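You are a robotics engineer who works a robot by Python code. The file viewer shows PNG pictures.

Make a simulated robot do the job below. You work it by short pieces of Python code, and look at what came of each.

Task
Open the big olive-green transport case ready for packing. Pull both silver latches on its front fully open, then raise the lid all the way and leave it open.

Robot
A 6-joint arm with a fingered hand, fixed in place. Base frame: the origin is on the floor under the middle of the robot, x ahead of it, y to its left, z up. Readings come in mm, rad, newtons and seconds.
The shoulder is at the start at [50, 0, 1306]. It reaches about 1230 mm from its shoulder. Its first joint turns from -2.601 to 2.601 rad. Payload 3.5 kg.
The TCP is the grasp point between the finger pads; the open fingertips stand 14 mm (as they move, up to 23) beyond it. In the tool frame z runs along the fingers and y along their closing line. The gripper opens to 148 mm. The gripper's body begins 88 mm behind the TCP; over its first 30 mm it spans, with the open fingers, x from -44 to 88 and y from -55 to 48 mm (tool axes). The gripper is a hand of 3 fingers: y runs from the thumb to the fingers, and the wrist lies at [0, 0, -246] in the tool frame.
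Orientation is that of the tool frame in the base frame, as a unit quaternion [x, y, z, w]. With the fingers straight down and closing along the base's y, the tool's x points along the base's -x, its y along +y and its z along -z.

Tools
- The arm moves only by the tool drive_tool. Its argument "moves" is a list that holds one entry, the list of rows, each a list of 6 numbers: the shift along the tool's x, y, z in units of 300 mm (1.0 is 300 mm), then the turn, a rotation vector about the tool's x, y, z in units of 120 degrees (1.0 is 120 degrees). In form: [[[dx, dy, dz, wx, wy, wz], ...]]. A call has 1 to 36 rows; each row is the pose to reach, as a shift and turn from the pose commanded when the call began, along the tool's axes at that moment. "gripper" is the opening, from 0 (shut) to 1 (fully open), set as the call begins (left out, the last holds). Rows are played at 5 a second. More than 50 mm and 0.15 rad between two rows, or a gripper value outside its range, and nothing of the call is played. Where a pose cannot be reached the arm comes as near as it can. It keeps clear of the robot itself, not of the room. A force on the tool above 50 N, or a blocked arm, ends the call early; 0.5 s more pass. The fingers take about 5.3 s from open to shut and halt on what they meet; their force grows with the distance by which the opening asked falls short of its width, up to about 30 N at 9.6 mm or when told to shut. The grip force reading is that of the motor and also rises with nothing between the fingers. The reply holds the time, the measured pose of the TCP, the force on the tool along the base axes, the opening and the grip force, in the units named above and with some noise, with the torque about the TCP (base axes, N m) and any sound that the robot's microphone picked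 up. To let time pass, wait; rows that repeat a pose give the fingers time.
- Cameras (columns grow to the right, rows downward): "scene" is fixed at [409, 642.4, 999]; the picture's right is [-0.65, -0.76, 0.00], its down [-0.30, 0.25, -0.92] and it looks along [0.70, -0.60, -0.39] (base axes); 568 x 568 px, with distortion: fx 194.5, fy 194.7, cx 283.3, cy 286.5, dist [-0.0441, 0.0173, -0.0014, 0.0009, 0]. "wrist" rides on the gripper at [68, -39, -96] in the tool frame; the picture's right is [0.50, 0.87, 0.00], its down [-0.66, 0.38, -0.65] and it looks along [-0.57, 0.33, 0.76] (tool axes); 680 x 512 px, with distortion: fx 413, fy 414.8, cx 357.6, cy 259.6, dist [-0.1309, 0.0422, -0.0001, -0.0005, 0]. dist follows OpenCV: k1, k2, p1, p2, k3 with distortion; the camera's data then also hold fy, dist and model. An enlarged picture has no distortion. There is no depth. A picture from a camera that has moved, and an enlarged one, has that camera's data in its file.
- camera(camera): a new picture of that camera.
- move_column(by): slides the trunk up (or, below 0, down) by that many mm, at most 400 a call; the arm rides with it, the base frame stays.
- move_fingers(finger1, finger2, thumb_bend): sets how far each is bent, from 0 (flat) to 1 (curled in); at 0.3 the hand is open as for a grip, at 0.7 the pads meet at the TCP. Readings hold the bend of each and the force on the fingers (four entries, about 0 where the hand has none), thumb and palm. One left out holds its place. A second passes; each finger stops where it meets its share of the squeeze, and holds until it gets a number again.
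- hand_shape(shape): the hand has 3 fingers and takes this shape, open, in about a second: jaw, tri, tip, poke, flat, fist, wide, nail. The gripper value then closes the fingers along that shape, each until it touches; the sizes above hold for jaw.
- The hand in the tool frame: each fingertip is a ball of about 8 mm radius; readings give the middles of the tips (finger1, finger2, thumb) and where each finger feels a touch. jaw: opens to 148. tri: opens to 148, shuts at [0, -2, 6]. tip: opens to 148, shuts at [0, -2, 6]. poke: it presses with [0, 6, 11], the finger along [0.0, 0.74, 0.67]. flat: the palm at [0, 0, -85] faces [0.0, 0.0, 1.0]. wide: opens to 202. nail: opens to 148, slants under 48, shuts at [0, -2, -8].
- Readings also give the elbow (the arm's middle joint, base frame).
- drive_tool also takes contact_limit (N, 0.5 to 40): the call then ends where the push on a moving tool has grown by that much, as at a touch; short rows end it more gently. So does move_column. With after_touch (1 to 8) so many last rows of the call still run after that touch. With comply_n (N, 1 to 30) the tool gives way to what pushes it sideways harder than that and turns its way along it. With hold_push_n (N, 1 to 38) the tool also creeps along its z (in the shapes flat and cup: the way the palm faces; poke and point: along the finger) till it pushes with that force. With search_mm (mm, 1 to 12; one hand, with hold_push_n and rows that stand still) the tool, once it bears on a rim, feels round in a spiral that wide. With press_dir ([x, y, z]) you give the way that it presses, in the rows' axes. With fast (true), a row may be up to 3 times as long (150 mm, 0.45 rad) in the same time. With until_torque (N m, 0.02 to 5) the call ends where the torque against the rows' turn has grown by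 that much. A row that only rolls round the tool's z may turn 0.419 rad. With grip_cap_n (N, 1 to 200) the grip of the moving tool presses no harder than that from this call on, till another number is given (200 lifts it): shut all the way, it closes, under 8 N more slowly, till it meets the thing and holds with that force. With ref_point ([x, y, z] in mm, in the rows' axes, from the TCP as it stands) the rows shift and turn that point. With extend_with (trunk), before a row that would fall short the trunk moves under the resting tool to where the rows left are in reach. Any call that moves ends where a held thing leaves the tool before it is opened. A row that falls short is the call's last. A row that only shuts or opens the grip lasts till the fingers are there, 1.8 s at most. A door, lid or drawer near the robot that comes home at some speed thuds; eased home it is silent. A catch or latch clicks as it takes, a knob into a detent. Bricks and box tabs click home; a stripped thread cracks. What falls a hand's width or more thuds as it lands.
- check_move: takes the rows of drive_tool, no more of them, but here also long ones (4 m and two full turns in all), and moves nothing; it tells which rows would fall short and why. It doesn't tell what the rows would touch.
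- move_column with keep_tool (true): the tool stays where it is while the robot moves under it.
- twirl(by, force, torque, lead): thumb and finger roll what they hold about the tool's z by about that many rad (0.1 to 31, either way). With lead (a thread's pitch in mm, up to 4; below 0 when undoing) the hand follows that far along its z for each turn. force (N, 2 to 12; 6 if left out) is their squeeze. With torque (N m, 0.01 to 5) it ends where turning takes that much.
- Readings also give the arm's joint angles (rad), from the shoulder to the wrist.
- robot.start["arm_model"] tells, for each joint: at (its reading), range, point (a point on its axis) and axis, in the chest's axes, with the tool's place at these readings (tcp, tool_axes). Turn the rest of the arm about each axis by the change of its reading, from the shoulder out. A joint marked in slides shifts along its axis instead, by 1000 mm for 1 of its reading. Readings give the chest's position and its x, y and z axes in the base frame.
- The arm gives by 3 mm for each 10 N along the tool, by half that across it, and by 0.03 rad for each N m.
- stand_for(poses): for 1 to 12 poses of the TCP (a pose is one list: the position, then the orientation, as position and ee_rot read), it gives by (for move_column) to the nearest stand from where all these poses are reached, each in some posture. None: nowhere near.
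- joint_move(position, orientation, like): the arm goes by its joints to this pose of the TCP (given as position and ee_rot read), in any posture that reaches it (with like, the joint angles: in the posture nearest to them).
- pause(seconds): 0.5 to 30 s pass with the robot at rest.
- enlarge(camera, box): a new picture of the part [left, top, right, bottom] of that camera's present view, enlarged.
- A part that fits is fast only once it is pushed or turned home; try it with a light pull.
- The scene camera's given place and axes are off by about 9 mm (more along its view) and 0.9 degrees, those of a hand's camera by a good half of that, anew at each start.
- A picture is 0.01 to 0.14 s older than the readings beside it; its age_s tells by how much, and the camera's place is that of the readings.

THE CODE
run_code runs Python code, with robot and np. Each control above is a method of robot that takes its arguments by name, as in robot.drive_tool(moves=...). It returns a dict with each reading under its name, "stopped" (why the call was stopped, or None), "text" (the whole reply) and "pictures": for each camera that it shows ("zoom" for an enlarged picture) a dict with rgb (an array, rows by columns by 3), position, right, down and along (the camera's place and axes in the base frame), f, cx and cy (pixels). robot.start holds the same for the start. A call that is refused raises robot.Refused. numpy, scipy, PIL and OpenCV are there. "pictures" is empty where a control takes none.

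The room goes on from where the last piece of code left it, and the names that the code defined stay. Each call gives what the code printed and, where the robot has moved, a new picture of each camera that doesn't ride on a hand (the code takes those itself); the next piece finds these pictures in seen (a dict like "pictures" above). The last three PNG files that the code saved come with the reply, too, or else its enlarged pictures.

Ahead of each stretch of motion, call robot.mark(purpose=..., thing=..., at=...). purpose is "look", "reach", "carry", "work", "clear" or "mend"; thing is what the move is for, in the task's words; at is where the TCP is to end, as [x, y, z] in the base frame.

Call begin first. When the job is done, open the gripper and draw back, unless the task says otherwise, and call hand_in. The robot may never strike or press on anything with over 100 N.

Request:
begin()

```text
The code runs in /workdir/runs/start0.
time_s: 0.0
position: [710.2, 165.0, 1061.2]
ee_rot: [-0.001, 1.0, 0.0, 0.0]
wrist_force: [0.2, 0.6, -0.1]
moment: [0.01, -0.01, -0.01]
width: 148.0
grip_force: 0.0
shape: jaw
bend: [0.3, 0.3, 0.3]
finger forces: [0.0, 0.1, 0.1, 0.1, 0.0, 0.0]
fingertips: [[70.9, 41.1, 5.7], [-71.1, 41.0, 5.6], [0.2, -81.7, 6.0]]
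joint angles: [-0.244, 0.0, 0.117, 0.122, 0.0, -1.571, -1.326]
elbow: [612.3, 140.0, 1307.0]
trunk travel left (down, up): [-821.0, 149.0]
chest position: [-0.9, -0.5, 1306.0]
chest axes: [[1.0, 0.0, 0.0], [0.0, 1.0, -0.0001], [0.0, 0.0001, 1.0]]
at 0 s; pictures: scene
```

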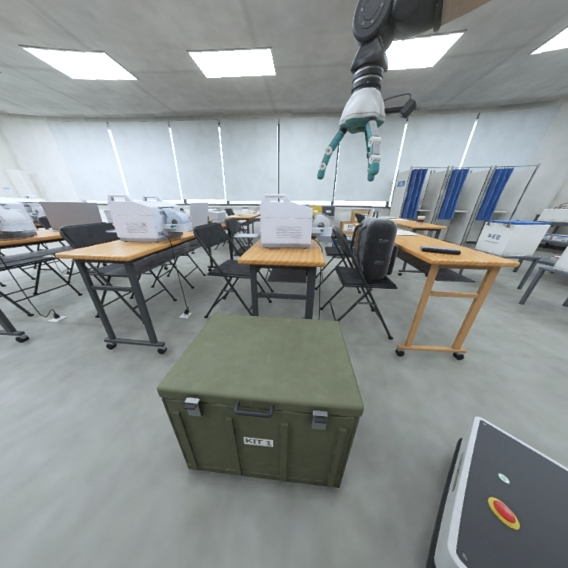

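```python
import numpy as np, cv2
from PIL import Image
print(robot.start.keys())
print(robot.start['arm_model'])
s=robot.start['pictures']['scene']
print({k:v for k,v in s.items() if k!='rgb'})
z=robot.enlarge(camera='scene',box=[140,290,380,530])
print({k:v for k,v in z['pictures']['zoom'].items() if k!='rgb'}, z['pictures']['zoom']['rgb'].shape)
Z0=z['pictures']['zoom']
Image.fromarray(Z0['rgb']).save('z0.png')
w=robot.camera(camera='wrist')
W0=w['pictures']['wrist']
print({k:v for k,v in W0.items() if k!='rgb'})
Image.fromarray(W0['rgb']).save('w0.png')
```

```text
dict_keys(['stopped', 'text', 'time_s', 'position', 'ee_rot', 'wrist_force', 'moment', 'width', 'grip_force', 'shape', 'bend', 'finger forces', 'fingertips', 'joint angles', 'elbow', 'trunk travel left (down, up)', 'chest position', 'chest axes', 'pictures', 'arm_model'])
{'at': [-0.24435, 0.0, 0.11711, 0.12235, -0.00017, -1.5708, -1.32645], 'range': [[-2.56563, 2.56563], [0.0, 0.0], [0.0, 0.27925], [0.0, 0.27925], [-2.86234, 2.86234], [-2.00713, 2.00713], [-3.00197, 3.00197]], 'point': [[50.0, -0.1, -109.9], [50.0, -0.1, 0.1], [474.1, 105.7, 0.1], [612.2, 140.1, 0.1], [612.2, 140.1, 0.1], [709.2, 164.3, 0.1], [709.2, 164.3, -64.9]], 'axis': [[0.0, 0.0001, -1.0], [0.0, 0.0, 0.0], [0.9703, 0.242, 0.0], [0.9703, 0.242, 0.0], [0.9703, 0.242, 0.0], [0.242, -0.9703, 0.0], [0.0, 0.0, -1.0]], 'slides': [False, False, True, True, False, False, False], 'tcp': [709.2, 164.3, -245.6], 'tool_axes': [[-1.0, -0.0001, 0.0], [-0.0001, 1.0, 0.0], [0.0, 0.0, -1.0]]}
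{'position': array([409. , 642.4, 999. ]), 'right': array([-0.6466, -0.7628,  0.    ]), 'down': array([-0.2963,  0.2512, -0.9215]), 'along': array([ 0.7029, -0.5958, -0.3885]), 'f': 194.5, 'cx': 283.3, 'cy': 286.5, 'fy': 194.7, 'dist': array([-0.0441,  0.0173, -0.0014,  0.0009,  0.    ]), 'model': 'radial', 'age_s': 0.04}
{'position': array([409. , 642.4, 999. ]), 'right': array([-0.6466, -0.7628,  0.    ]), 'down': array([-0.2963,  0.2512, -0.9215]), 'along': array([ 0.7029, -0.5958, -0.3885]), 'f': 446.4, 'cx': 340.2, 'cy': -8.2, 'age_s': 0.04} (568, 568, 3)
{'position': array([ 641.4,  124.8, 1156.6]), 'right': array([-4.999e-01,  8.661e-01, -6.000e-04]), 'down': array([0.6551, 0.3785, 0.6539]), 'along': array([ 0.5667,  0.3264, -0.7565]), 'f': 413.0, 'cx': 357.6, 'cy': 259.6, 'fy': 414.8, 'dist': array([-1.309e-01,  4.220e-02, -1.000e-04, -5.000e-04,  0.000e+00]), 'model': 'radial', 'age_s': 0.026}
at 0 s; pictures: z0.png, w0.png
```

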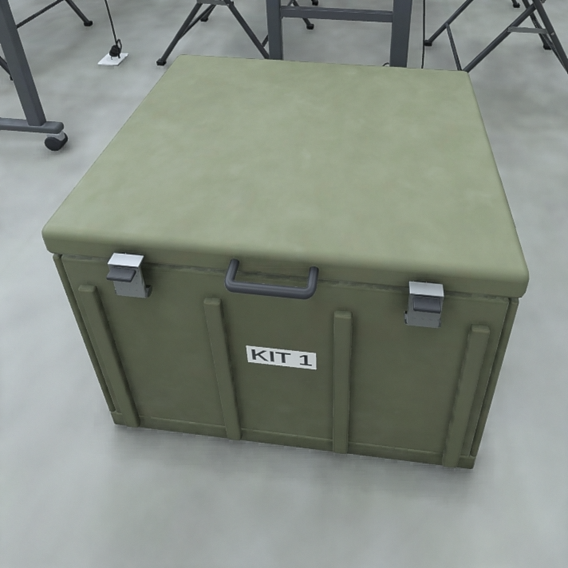

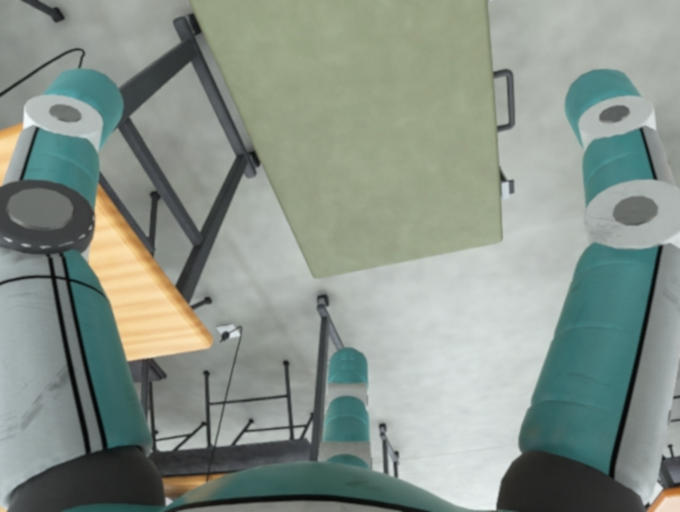

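```python
ZL=robot.enlarge(camera='scene',box=[170,384,216,430])['pictures']['zoom']
ZR=robot.enlarge(camera='scene',box=[297,396,343,442])['pictures']['zoom']
ZW=robot.enlarge(camera='wrist',box=[420,50,600,260])['pictures']['zoom']
Image.fromarray(ZL['rgb']).save('a.png');Image.fromarray(ZR['rgb']).save('b.png');Image.fromarray(ZW['rgb']).save('c.png')
for z in (ZL,ZR,ZW): print({k:v for k,v in z.items() if k!='rgb'}, z['rgb'].shape)
```

```text
{'position': array([409. , 642.4, 999. ]), 'right': array([-0.6466, -0.7628,  0.    ]), 'down': array([-0.2963,  0.2512, -0.9215]), 'along': array([ 0.7029, -0.5958, -0.3885]), 'f': 2262.5, 'cx': 1362.1, 'cy': -1153.2, 'age_s': 0.04} (568, 568, 3)
{'position': array([409. , 642.4, 999. ]), 'right': array([-0.6466, -0.7628,  0.    ]), 'down': array([-0.2963,  0.2512, -0.9215]), 'along': array([ 0.7029, -0.5958, -0.3885]), 'f': 2273.9, 'cx': -154.5, 'cy': -1298.1, 'age_s': 0.04} (568, 568, 3)
{'position': array([ 641.4,  124.8, 1156.6]), 'right': array([-4.999e-01,  8.661e-01, -6.000e-04]), 'down': array([0.6551, 0.3785, 0.6539]), 'along': array([ 0.5667,  0.3264, -0.7565]), 'f': 941.5, 'cx': -29.0, 'cy': 512.1, 'age_s': 0.026} (513, 680, 3)
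at 0 s; pictures: a.png, b.png, c.png
```

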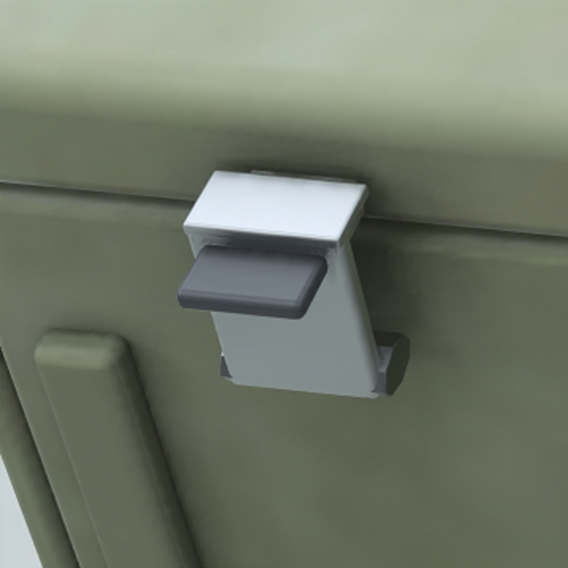

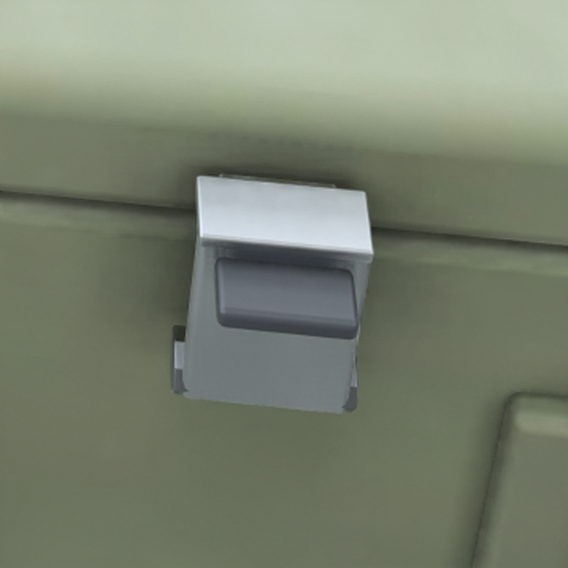

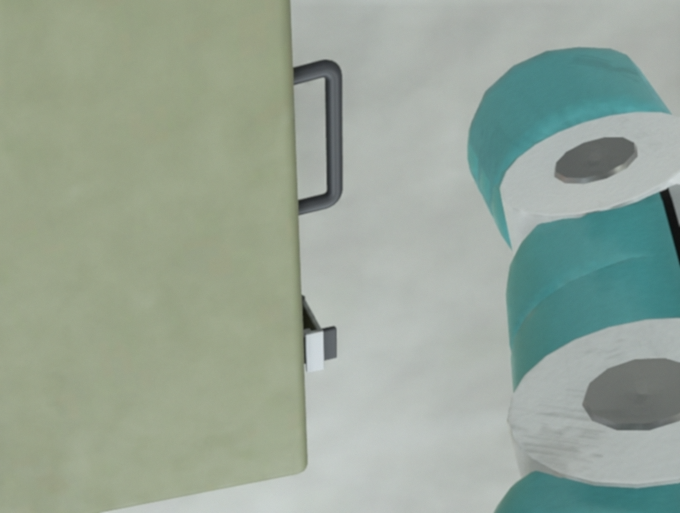

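```python
def ray(P,u,v):
    f=P['f'];fy=P.get('fy',f)
    if 'dist' in P and P['dist'] is not None:
        K=np.array([[f,0,P['cx']],[0,fy,P['cy']],[0,0,1.]])
        x,y=cv2.undistortPointsIter(np.array([[[u,v]]],float),K,np.array(P['dist'],float),None,None,(3,100,1e-9))[0,0]
    else: x=(u-P['cx'])/f;y=(v-P['cy'])/fy
    d=np.array(P['right'])*x+np.array(P['down'])*y+np.array(P['along'])
    return np.array(P['position'],float),d/np.linalg.norm(d)
def tri(*obs):
    A=np.zeros((3,3));b=np.zeros(3);R=[]
    for P,u,v in obs:
        o,d=ray(P,u,v);M=np.eye(3)-np.outer(d,d);A+=M;b+=M@o;R.append((o,M))
    p=np.linalg.solve(A,b)
    return p.round(1),[round(float(np.linalg.norm(M@(p-o))),1) for o,M in R]
def onz(P,u,v,z):
    o,d=ray(P,u,v);return (o+d*(z-o[2])/d[2]).round(1)
def proj(P,p):
    q=np.array(p,float)-P['position'];x=q@P['right']/(q@P['along']);y=q@P['down']/(q@P['along'])
    if 'dist' in P:
        k1,k2,p1,p2,k3=P['dist'];r=x*x+y*y;k=1+k1*r+k2*r*r+k3*r**3
        x,y=x*k+2*p1*x*y+p2*(r+2*x*x),y*k+p1*(r+2*y*y)+2*p2*x*y
    return np.array([P['cx']+P['f']*x,P['cy']+P.get('fy',P['f'])*y])
np.set_printoptions(suppress=True,precision=3,linewidth=150)
print('latch L top outer far',tri((ZL,184,225),(ZW,324,370)))
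print('latch L top outer near',tri((ZL,338,241),(ZW,322,332)))
print('latch L top inner far',tri((ZL,215,171),(ZW,308,372)))
print('tab L far',tri((ZL,179,293),(ZW,337,357)))
print('tab L near',tri((ZL,302,305),(ZW,336,327)))
print('lid corner',tri((Z0,43,235),(ZW,307,470)))
print('handle far',tri((Z0,231,287),(ZW,335,200)))
print('handle near',tri((Z0,309,294),(ZW,333,68)))
print('lid back far corner',tri((Z0,178,56),(W0,315,277)))
print('floor',onz(Z0,114,423,0),onz(Z0,473,468,0))
```

```text
latch L top outer far (array([875.7, 611.8, 469.2]), [10.7, 10.7])
latch L top outer near (array([849.3, 584.5, 467.3]), [10.3, 10.3])
latch L top inner far (array([884.5, 601.6, 469.8]), [11.5, 11.5])
tab L far (array([863. , 616.9, 463. ]), [11.4, 11.4])
tab L near (array([842.1, 595.4, 462. ]), [11.1, 11.1])
lid corner (array([958. , 665.1, 483.6]), [10.5, 10.5])
handle far (array([757.8, 509.8, 465.5]), [6.5, 6.5])
handle near (array([690.7, 442.4, 463.8]), [7.9, 7.9])
lid back far corner (array([1246.4,  366.6,  495.2]), [16.8, 16.8])
floor [990.6 668.5   0. ] [550.6 238.3  -0. ]
at 0 s; pictures: none, as the robot has not moved
```

```python
for rows in ([[0,0,0.1,0,0,0]],[[0,0,0.1*i,0,0,0] for i in range(1,19)],[[0,0.5,0,0,0,0]]):
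    r=robot.check_move(moves=[rows]);print(r['text']);print()
ZH=robot.enlarge(camera='scene',box=[225,385,285,445])['pictures']['zoom']
ZG=robot.enlarge(camera='scene',box=[290,20,460,190])['pictures']['zoom']
ZB=robot.enlarge(camera='scene',box=[170,170,400,400])['pictures']['zoom']
Image.fromarray(ZH['rgb']).save('a.png');Image.fromarray(ZG['rgb']).save('b.png');Image.fromarray(ZB['rgb']).save('c.png')
```

```text
would fall short: row 1 (row 1: the arm can't take that pose from this posture; short by 29.0 mm and 0.0 rad; no clear posture reaches the last pose from here; with extend_with the robot looks for a place from which the rows are in reach)
fingertips at the last pose, as now bent (base frame): [[638.0, 205.0, 1025.0], [780.0, 205.0, 1025.0], [709.0, 82.0, 1025.0]]

would fall short: row 1, 2, 3, 4, 5, 6, 7, 8, 9, 10, 11, 12, 13, 14, 15, 16, 17, 18 (row 1: the arm can't take that pose from this posture; short by 29.0 mm and 0.0 rad; no clear posture reaches the last pose from here; with extend_with the robot looks for a place from which the rows are in reach)
fingertips at the last pose, as now bent (base frame): [[638.0, 205.0, 515.0], [780.0, 205.0, 515.0], [709.0, 82.0, 515.0]]

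every row is in reach
fingertips at the last pose, as now bent (base frame): [[638.0, 355.0, 1055.0], [780.0, 355.0, 1055.0], [709.0, 232.0, 1055.0]]
at 0 s; pictures: scene, a.png, b.png, c.png
```

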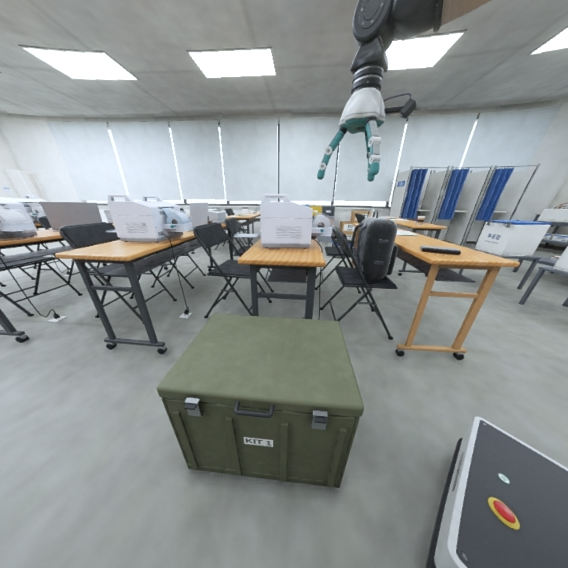

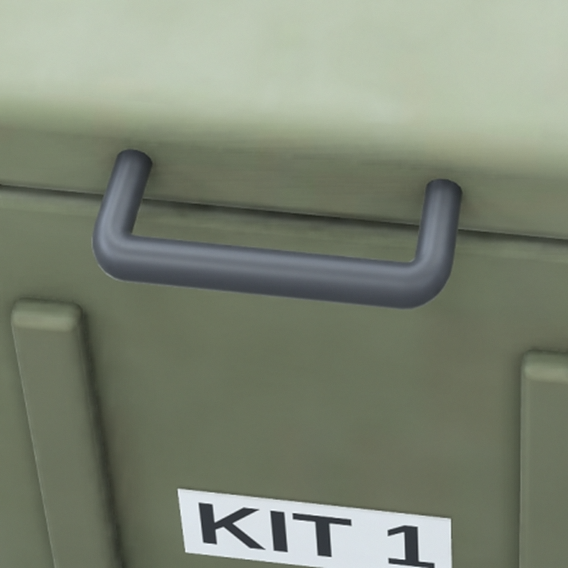

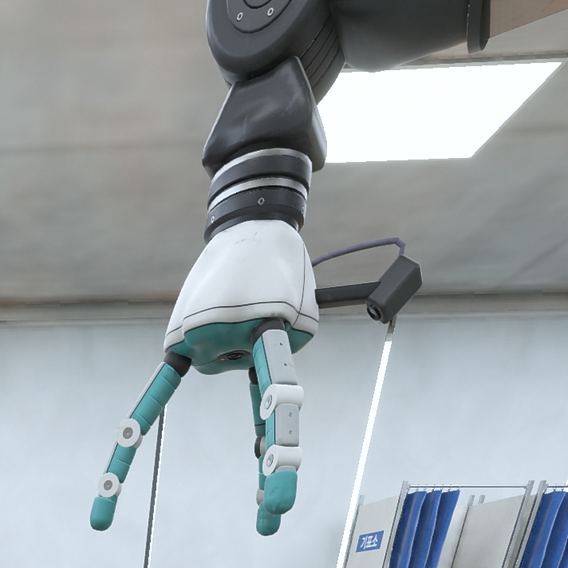

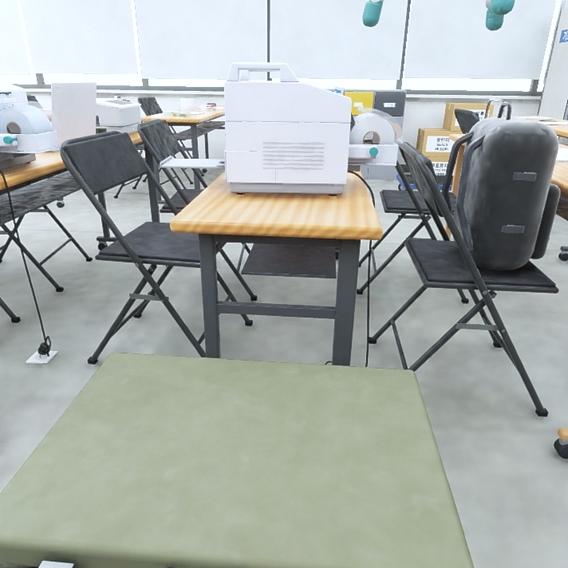

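```python
for dz in (-20,-10,-5,3,5,8,12,20):
    r=robot.check_move(moves=[[[0,0,dz/300,0,0,0]]]);print(dz,r['text'].split('\n')[0])
print(r.keys())
for z in (1061,900,600,460):
    print(z,robot.stand_for(poses=[[710,300,z,0,1,0,0]])['text'])
ZT=robot.enlarge(camera='wrist',box=[485,155,530,205])['pictures']['zoom']
ZT2=robot.enlarge(camera='wrist',box=[465,60,545,140])['pictures']['zoom']
Image.fromarray(ZT['rgb']).save('a.png');Image.fromarray(ZT2['rgb']).save('b.png')
```

```text
-20 would fall short: row 1 (row 1: the arm can't take that pose from this posture; short by 20.0 mm and 0.0 rad; no clear posture reaches the last pose from here; with extend_with the robot looks for a place from which the rows are in reach)
-10 would fall short: row 1 (row 1: the arm can't take that pose from this posture; short by 10.0 mm and 0.0 rad; no clear posture reaches the last pose from here; with extend_with the robot looks for a place from which the rows are in reach)
-5 would fall short: row 1 (row 1: the arm can't take that pose from this posture; short by 5.0 mm and 0.0 rad; no clear posture reaches the last pose from here; with extend_with the robot looks for a place from which the rows are in reach)
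3 every row is in reach
5 would fall short: row 1 (row 1: the arm can't take that pose from this posture; short by 5.0 mm and 0.0 rad; no clear posture reaches the last pose from here; with extend_with the robot looks for a place from which the rows are in reach)
8 would fall short: row 1 (row 1: the arm can't take that pose from this posture; short by 8.0 mm and 0.0 rad; no clear posture reaches the last pose from here; with extend_with the robot looks for a place from which the rows are in reach)
12 would fall short: row 1 (row 1: the arm can't take that pose from this posture; short by 12.0 mm and 0.0 rad; no clear posture reaches the last pose from here; with extend_with the robot looks for a place from which the rows are in reach)
20 would fall short: row 1 (row 1: the arm can't take that pose from this posture; short by 20.0 mm and 0.0 rad; no clear posture reaches the last pose from here; with extend_with the robot looks for a place from which the rows are in reach)
dict_keys(['stopped', 'text', 'would fall short', 'fingertips at the last pose, as now bent (base frame)', 'pictures'])
1061 by: 0.0
900 by: None
600 by: None
460 by: -600.0
at 0 s; pictures: scene, a.png, b.png
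```

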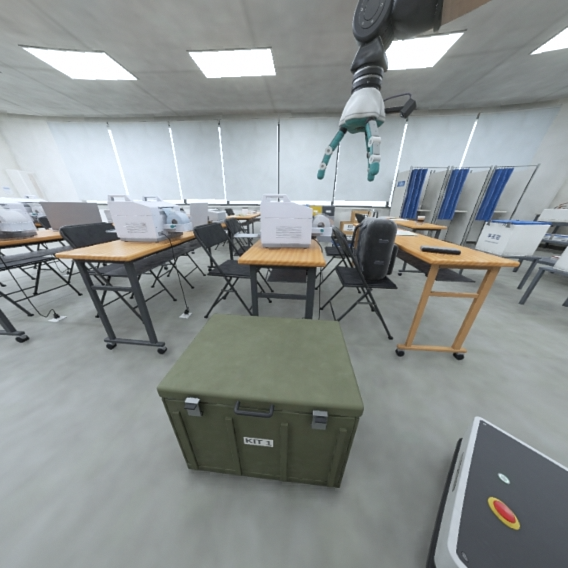

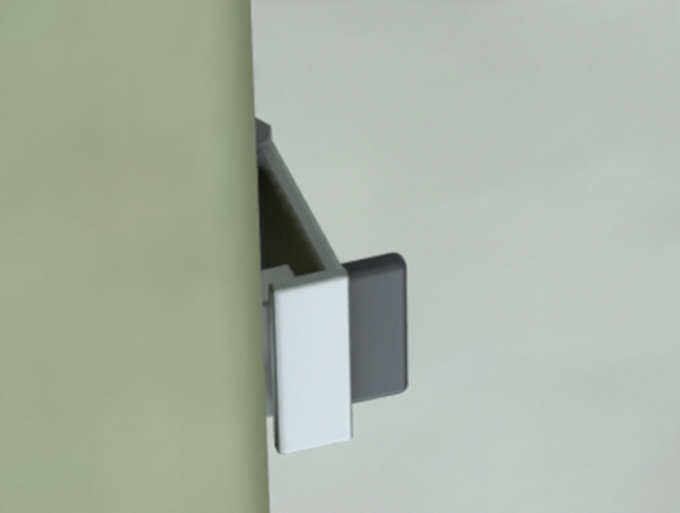

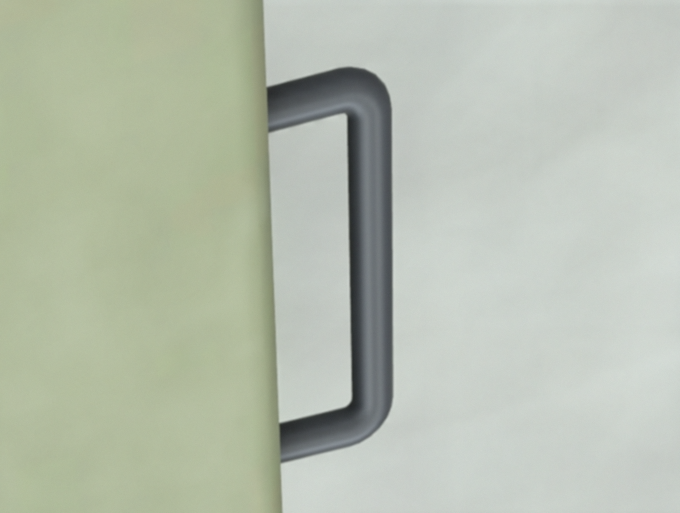

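```python
from scipy.spatial.transform import Rotation as Rot, Slerp
from scipy.optimize import least_squares
print(onz(ZR,200,238,468),onz(ZR,373,254,468),onz(ZR,197,176,468),onz(ZR,365,191,468))
print(onz(ZL,184,225,468),onz(ZL,338,241,468),onz(ZL,215,171,468),onz(ZL,368,184,468))
st=robot.start
R0=Rot.from_quat(st['ee_rot']).as_matrix();p0=np.array(st['position'])
for t in st['fingertips']:
    q=p0+R0@np.array(t);print(q,proj(ZG,q),proj(W0,q))
# upscaled crops for exact corners
def crop(P,box,s,name,grid=10):
    im=Image.fromarray(P['rgb']).crop(box).resize(((box[2]-box[0])*s,(box[3]-box[1])*s),Image.BICUBIC)
    im.save(name)
ZF1=robot.enlarge(camera='scene',box=[150,375,260,485])['pictures']['zoom']
ZF2=robot.enlarge(camera='scene',box=[270,385,380,495])['pictures']['zoom']
Image.fromarray(ZF1['rgb']).save('a.png');Image.fromarray(ZF2['rgb']).save('b.png')
```

```text
[620.1 356.1 468. ] [592.  328.6 468. ] [630.3 345.7 468. ] [602.3 318.2 468. ]
[889.3 616.9 468. ] [860.4 589.2 468. ] [899.6 606.9 468. ] [871.  578.6 468. ]
[ 639.218  205.958 1055.5  ] [270.245 517.774] [628.386 119.34 ]
[ 781.218  206.142 1055.6  ] [ 95.602 537.006] [358.96  386.299]
[ 710.163   83.3   1055.2  ] [259.41  541.009] [ 91.246 118.886]
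at 0 s; pictures: a.png, b.png
```

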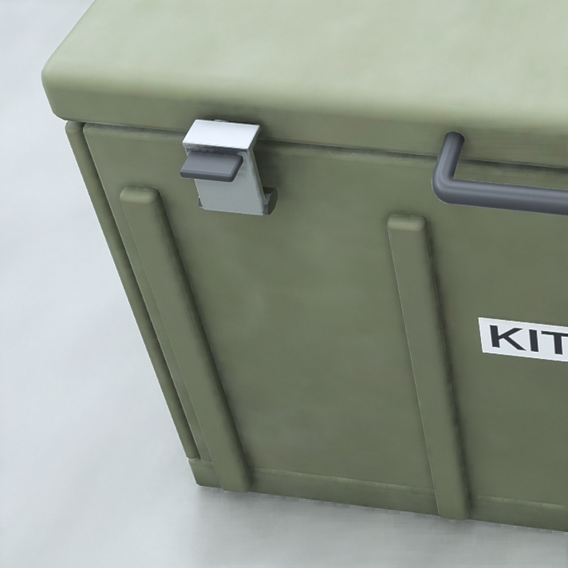

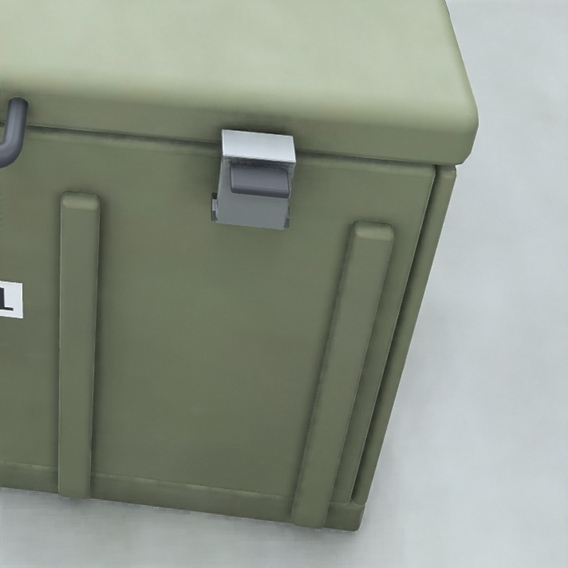

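```python
robot.mark(purpose='reach',thing='near silver latch',at=[597,350,472])
st=robot.hand_shape(shape='poke');print(st['text'])
ZG1=robot.enlarge(camera='scene',box=[310,85,420,195])['pictures']['zoom']
W1=robot.camera(camera='wrist')['pictures']['wrist']
Image.fromarray(ZG1['rgb']).save('a.png');Image.fromarray(W1['rgb']).save('b.png')
```

```text
time_s: 1.6
position: [710.3, 164.9, 1061.2]
ee_rot: [-0.001, 1.0, 0.0, 0.0]
wrist_force: [-0.4, 0.6, -0.2]
moment: [0.0, -0.01, 0.01]
width: 0.0
grip_force: 0.1
shape: poke
bend: [0.77, 0.78, 0.94]
finger forces: [0.0, 0.0, 0.0, 0.0, 0.1, 0.0]
fingertips: [[14.9, 8.7, -29.2], [-14.8, 7.9, -31.1], [-0.1, 3.7, 4.9]]
joint angles: [-0.244, 0.0, 0.117, 0.122, 0.0, -1.571, -1.326]
elbow: [612.3, 140.0, 1307.0]
trunk travel left (down, up): [-821.0, 149.0]
chest position: [-0.9, -0.5, 1306.0]
chest axes: [[1.0, 0.0, 0.0], [0.0, 1.0, -0.0001], [0.0, 0.0001, 1.0]]
at 2 s; pictures: scene, a.png, b.png
```

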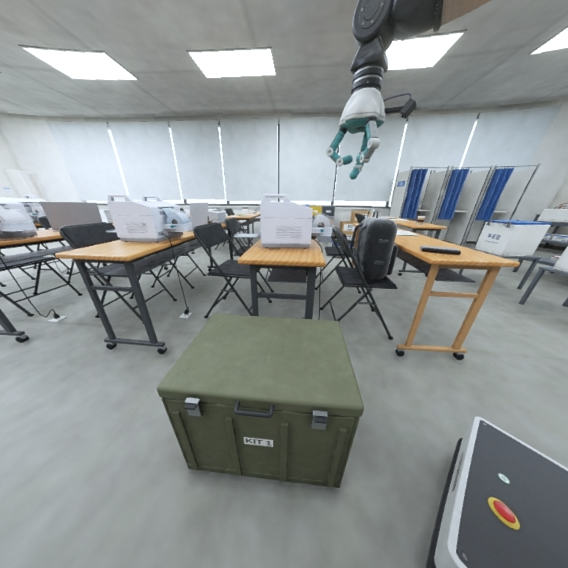

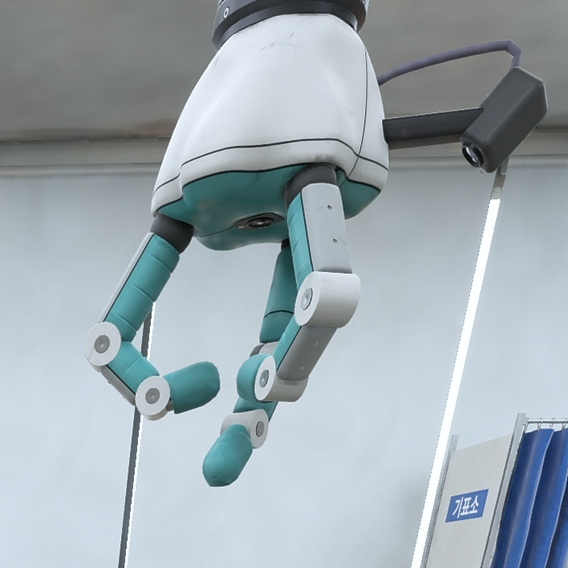

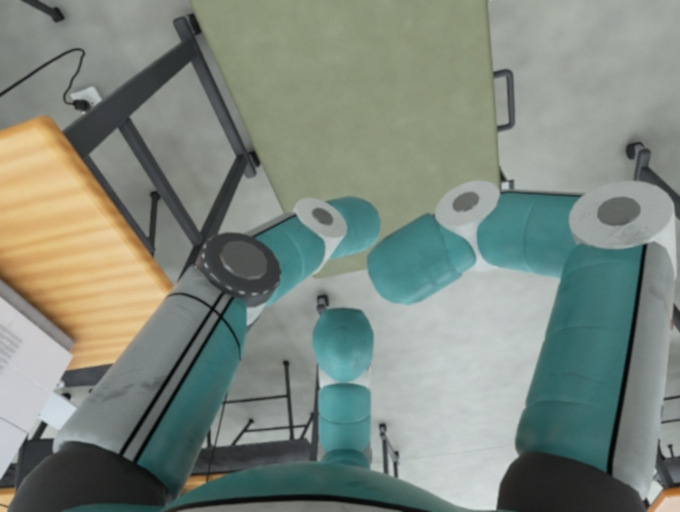

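```python
A=np.array([889.3-592,616.9-328.6,0]);A/=np.linalg.norm(A);N=np.array([-A[1],A[0],0]);U=np.array([0,0,1.])
O=np.array([(889.3+592)/2,(616.9+328.6)/2,0])
print(A,np.degrees(np.arctan2(A[1],A[0])))
def tc(p): p=np.array(p)-O;return np.array([p@A,p@N,p[2]])
def onp(P,u,v,ax,val):
    o,d=ray(P,u,v);o=tc(o);d=np.array([d@A,d@N,d[2]]);return (o+d*(val-o[ax])/d[ax]).round(1)
print('cam',tc(ZL['position']),tc(W0['position']))
print('top',onp(ZL,338,241,2,468),onp(ZL,368,184,2,468),onp(ZL,184,225,2,468))
print('plate bottom L',onp(ZL,371,397,0,167),onp(ZL,234,382,0,207),onp(ZL,371,397,1,-1))
print('plate bottom R',onp(ZR,186,397,0,-167),onp(ZR,343,413,0,-207),onp(ZR,343,413,1,-1))
print('hinge end L',onp(ZL,398,364,0,164),onp(ZL,398,364,0,165))
print('tab L',onp(ZL,328,256,0,171),onp(ZL,303,305,0,171),onp(ZL,302,319,0,171),onp(ZL,178,292,0,203),onp(ZL,202,246,0,203))
print('tab R',onp(ZR,216,258,0,-171),onp(ZR,218,312,0,-171),onp(ZR,353,269,0,-203),onp(ZR,359,324,0,-203))
print('handle',[onp(ZH,u,v,2,464) for u,v in [(134,160),(444,190),(113,256),(432,287)]])
print('lid',[onp(Z0,u,v,2,485) for u,v in [(43,233),(528,277),(178,56),(466,71)]])
print('floor',onp(ZF1,196,484,2,0),onp(ZF2,358,531,2,0))
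```

```text
[0.718 0.696 0.   ] 44.11949893903379
cam [-119.985  352.67   999.   ] [-313.478 -180.696 1156.6  ]
top [167.1   0.3 468. ] [167.2 -14.8 468. ] [207.1   0.  468. ]
plate bottom L [167.    2.8 413.5] [207.   -1.  407.5] [170.1  -1.  407.2]
plate bottom R [-167.     6.5  420.5] [-207.    -7.6  397. ] [-205.4   -1.   408. ]
hinge end L [164.   -5.6 414. ] [165.   -6.8 411.9]
tab L [171.   -0.  461.6] [171.   11.9 461. ] [171.   13.4 458.1] [203.   11.8 460.9] [203.    1.  462.3]
tab R [-171.     5.5  469.6] [-171.    16.3  467.9] [-203.     0.2  462.4] [-203.    12.6  462.7]
handle [array([ 50.9, -21.3, 464. ]), array([-50.8, -21.1, 464. ]), array([ 47.5,   9.8, 464. ]), array([-51.8,   9.6, 464. ])]
lid [array([304.5, -20.3, 485. ]), array([-305.7,  -21.3,  485. ]), array([ 320. , -462.2,  485. ]), array([-303.7, -463. ,  485. ])]
floor [315.4 -32.9   0. ] [-299.2  -35.     0. ]
at 2 s; pictures: none, as the robot has not moved
```

```python
def pose(st): return np.array(st['position'],float),Rot.from_quat(st['ee_rot']).as_matrix()
def fc(a,n,z): return O+a*A+n*N+z*U
def ori(h,t,rho):
    h,t,rho=np.radians([h,t,rho])
    f=-N*np.cos(h)+A*np.sin(h);s=A*np.cos(h)+N*np.sin(h)
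    z=f*np.sin(t)-U*np.cos(t);u=f*np.cos(t)+U*np.sin(t)
    y=-u*np.cos(rho)+s*np.sin(rho)
    return np.column_stack([np.cross(y,z),y,z])
def mkrows(base,poses):
    p0,R0=base;rows=[];pp,Rp=p0,R0;ms=0;mr=0
    for p,R in poses:
        rows.append([float(x) for x in np.r_[R0.T@(p-p0)/300,Rot.from_matrix(R0.T@R).as_rotvec()/np.radians(120)]])
        ms=max(ms,np.linalg.norm(p-pp));mr=max(mr,Rot.from_matrix(Rp.T@R).magnitude());pp,Rp=p,R
    print('rows',len(rows),'max step',round(ms,1),round(mr,3))
    return rows
def wr(p,R): return p-246*R[:,2]
def ik(p,R):
    w=wr(p,R);yaw=np.arctan2(w[1],w[0]-50);r=np.hypot(w[0]-50,w[1])
    e=np.array([np.cos(yaw),np.sin(yaw),0]);l=np.cross(U,e);z=R[:,2]
    q6=-np.arccos(z@e);q5=np.arctan2(z@l,-z@U)
    Rz=Rot.from_rotvec(U*(yaw-0.24435)).as_matrix()@np.diag([-1,1,-1.])
    R1=Rot.from_rotvec(e*q5).as_matrix()@Rot.from_rotvec(-l*(q6+np.pi/2)).as_matrix()@Rz
    q7=-1.32645+Rot.from_matrix(R1.T@R).as_rotvec()[2];q7=(q7+np.pi)%(2*np.pi)-np.pi
    return np.array([-yaw,r,w[2],q5,q6,q7])
def ease(n):
    t=np.arange(1,n+1)/n;return 0.5-0.5*np.cos(np.pi*t)
def slerp(Ra,Rb,s): return Ra@Rot.from_rotvec(s*Rot.from_matrix(Ra.T@Rb).as_rotvec()).as_matrix()
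def show(st):
    p,R=pose(st);F=np.array(st['wrist_force'])
    print('t',st['time_s'],'stopped',st['stopped'],'\n tcp',p,'case',tc(p),'wrist z',wr(p,R)[2].round(1),'chest',st['chest position'],'\n F(a,n,z)',np.array([F@A,F@N,F[2]]),'ff',st['finger forces'],'tips',st['fingertips'],'\n thumb',tc(p+R@np.array(st['fingertips'][2])),'q',st['joint angles'])
    for k in st:
        if k not in robot.start: print(' ',k,st[k])
p0,R0=pose(st)
R1=ori(10,55,45);p1=fc(-187,8,0)
zw=wr(p0,R0)[2]
poses=[]
n=16
drop=[0]*(n-4)+[6,18,34,50]
for s,d in zip(ease(n),drop):
    R=slerp(R0,R1,s);p=p0+(p1-p0)*s;p[2]=zw+246*R[2,2]-d;poses.append((p,R))
print(ik(p0,R0),ik(*poses[-1]))
rows=mkrows((p0,R0),poses)
print(robot.check_move(moves=[rows])['text'])
st=robot.drive_tool(moves=[rows]);show(st);print(poses[-1][0],Rot.from_matrix(R1.T@pose(st)[1]).as_rotvec())
print(st['text'])
W2=robot.camera(camera='wrist')['pictures']['wrist'];Image.fromarray(W2['rgb']).save('a.png')
```

```text
[  -0.245  680.579 1307.2      0.      -1.571   -1.328] [  -0.877  606.424 1257.2     -0.959   -1.516   -0.824]
rows 16 max step 23.8 0.095
would fall short: row 13, 14, 15, 16 (row 13: the arm can't take that pose from this posture; short by 7.0 mm and 0.035 rad; the last pose is in reach with the trunk moved by -50.0 mm; with extend_with the robot looks for a place from which the rows are in reach)
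fingertips at the last pose, as now bent (base frame): [[571.0, 364.0, 1118.0], [591.0, 374.0, 1138.0], [604.0, 349.0, 1110.0]]
t 4.5 stopped None 
 tcp [ 612.7  326.9 1143.1] case [-193.388  -15.631 1143.1  ] wrist z 1307.1 chest [0.2, -0.1, 1307.8] 
 F(a,n,z) [ 0.637 -0.061  0.3  ] ff [0.1, 0.0, 0.0, 0.1, 0.1, 0.1] tips [[17.3, 8.3, -32.3], [-16.7, 9.8, -33.2], [-0.3, 0.1, 5.9]] 
 thumb [-192.396  -20.023 1139.275] q [-0.81, 0.0, 0.079, 0.084, -0.838, -1.482, -0.859]
  out of reach, approached as far as the arm can row 13 (row 13: the arm can't take that pose from this posture; short by 7.0 mm and 0.035 rad)
  joints allow a turn about the tool's z of [3.84, -2.094]
[ 600.835  348.312 1116.1  ] [-0.075  0.092  0.018]
time_s: 4.5
position: [612.7, 326.9, 1143.1]
ee_rot: [-0.062, 0.911, -0.266, 0.31]
wrist_force: [0.5, 0.4, 0.3]
moment: [-0.01, -0.03, 0.01]
width: 0.0
grip_force: 0.0
shape: poke
bend: [0.78, 0.78, 0.9]
finger forces: [0.1, 0.0, 0.0, 0.1, 0.1, 0.1]
fingertips: [[17.3, 8.3, -32.3], [-16.7, 9.8, -33.2], [-0.3, 0.1, 5.9]]
joint angles: [-0.81, 0.0, 0.079, 0.084, -0.838, -1.482, -0.859]
elbow: [398.8, 366.5, 1307.4]
out of reach, approached as far as the arm can: row 13 (row 13: the arm can't take that pose from this posture; short by 7.0 mm and 0.035 rad)
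joints allow a turn about the tool's z of: [3.84, -2.094]
trunk travel left (down, up): [-821.0, 149.0]
chest position: [0.2, -0.1, 1307.8]
chest axes: [[1.0, 0.0, -0.0001], [0.0, 1.0, 0.0001], [0.0001, -0.0001, 1.0]]
at 5 s; pictures: scene, a.png
```

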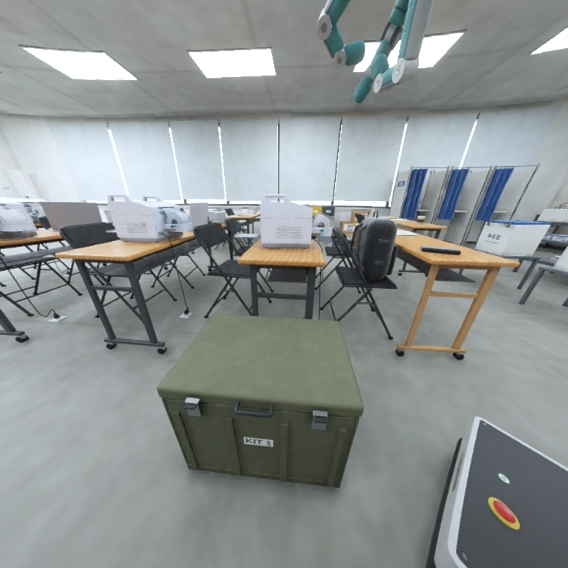

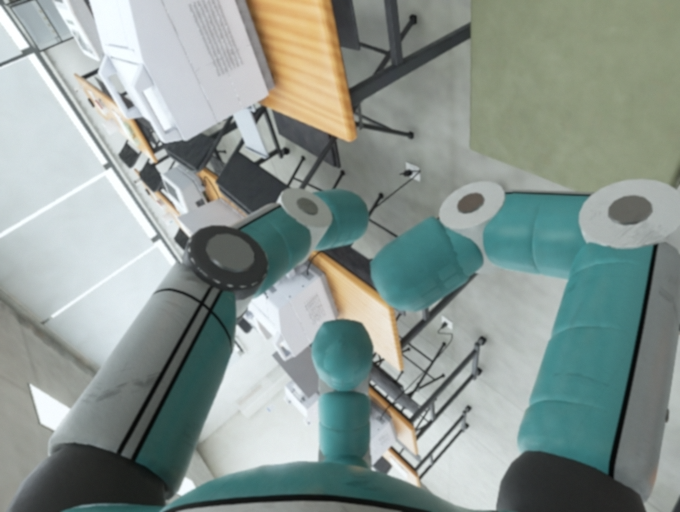

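```python
st2=st
ZG2=robot.enlarge(camera='scene',box=[305,0,445,140])['pictures']['zoom']
st=robot.move_column(by=-400);show(st);st3=st
W3=robot.camera(camera='wrist')['pictures']['wrist'];Image.fromarray(W3['rgb']).save('a.png')
def zoom_at(cam,p,half):
    P=robot.camera(camera=cam)['pictures'][cam];u,v=proj(P,p);h,w=P['rgb'].shape[:2]
    hv=half*h/w
    u=min(max(u,half),w-half);v=min(max(v,hv),h-hv)
    return robot.enlarge(camera=cam,box=[int(u-half),int(v-hv),int(u+half),int(v+hv)])['pictures']['zoom']
ZG3=zoom_at('scene',st['position'],45)
st=robot.move_column(by=-205);show(st);st4=st
W4=robot.camera(camera='wrist')['pictures']['wrist'];Image.fromarray(W4['rgb']).save('b.png')
ZG4=zoom_at('scene',st['position'],45);Image.fromarray(ZG4['rgb']).save('c.png')
```

```text
t 9.6 stopped None 
 tcp [615.1 329.2 743.8] case [-190.064  -15.65   743.8  ] wrist z 907.2 chest [0.5, 0.1, 906.6] 
 F(a,n,z) [ 0.737 -1.969  0.5  ] ff [0.0, 0.0, 0.1, 0.1, 0.0, 0.0] tips [[17.3, 8.3, -32.3], [-16.7, 9.8, -33.2], [-0.3, 0.1, 5.9]] 
 thumb [-189.061  -20.053  739.989] q [-0.81, 0.0, 0.08, 0.084, -0.843, -1.482, -0.859]
t 12.2 stopped None 
 tcp [614.8 327.3 538.2] case [-191.602  -16.806  538.2  ] wrist z 701.5 chest [0.6, 0.0, 701.0] 
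 F(a,n,z) [-0.355  0.065 -0.1  ] ff [0.0, 0.0, 0.1, 0.0, 0.0, 0.1] tips [[17.3, 8.3, -32.3], [-16.7, 9.8, -33.2], [-0.3, 0.1, 5.9]] 
 thumb [-190.604  -21.209  534.39 ] q [-0.81, 0.0, 0.079, 0.084, -0.843, -1.482, -0.859]
at 12 s; pictures: scene, a.png, b.png, c.png
```

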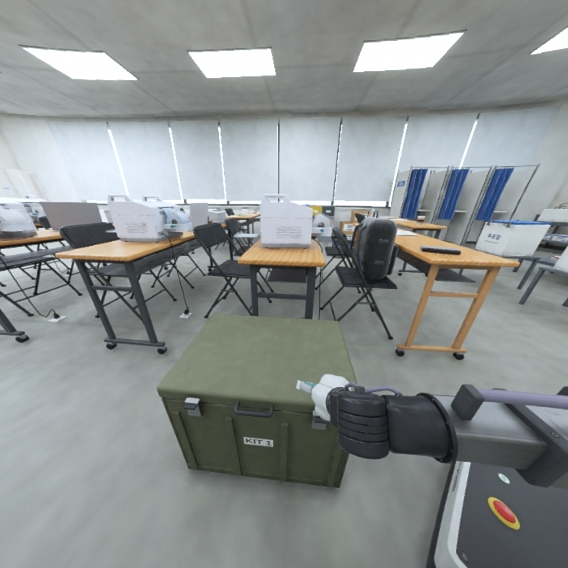

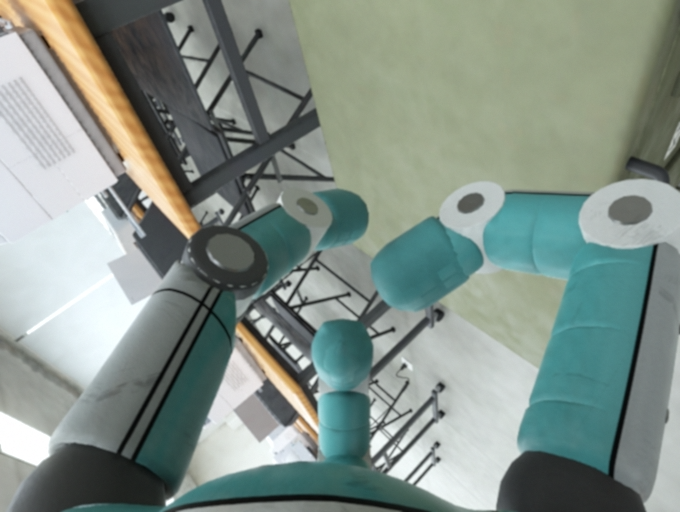

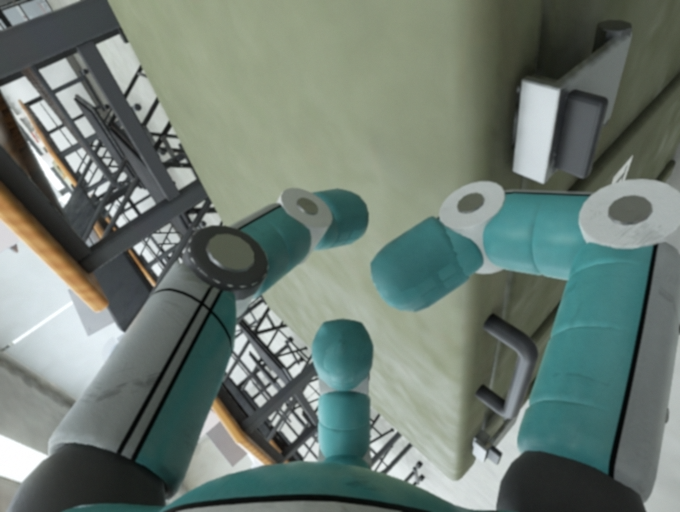

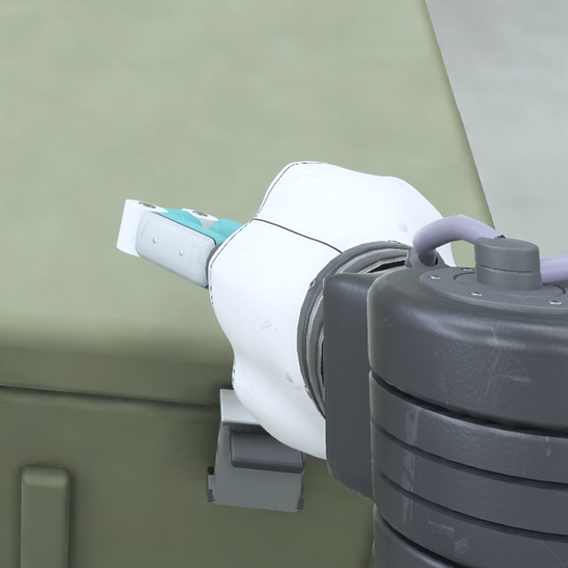

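```python
Z4a=robot.enlarge(camera='wrist',box=[445,10,680,187])['pictures']['zoom']
Z4b=robot.enlarge(camera='wrist',box=[390,305,630,486])['pictures']['zoom']
Z4c=robot.enlarge(camera='wrist',box=[260,160,420,280])['pictures']['zoom']
for z,nm in ((Z4a,'a'),(Z4b,'b'),(Z4c,'c')):
    Image.fromarray(z['rgb']).resize((z['rgb'].shape[1]*2,z['rgb'].shape[0]*2),Image.BICUBIC).save(nm+'.png')
p,R=pose(st);print(proj(Z4c,p+R@np.array(st['fingertips'][2]))*2,Z4c['f'])
```

```text
[825.92 668.38] 1733.1
at 12 s; pictures: a.png, b.png, c.png
```

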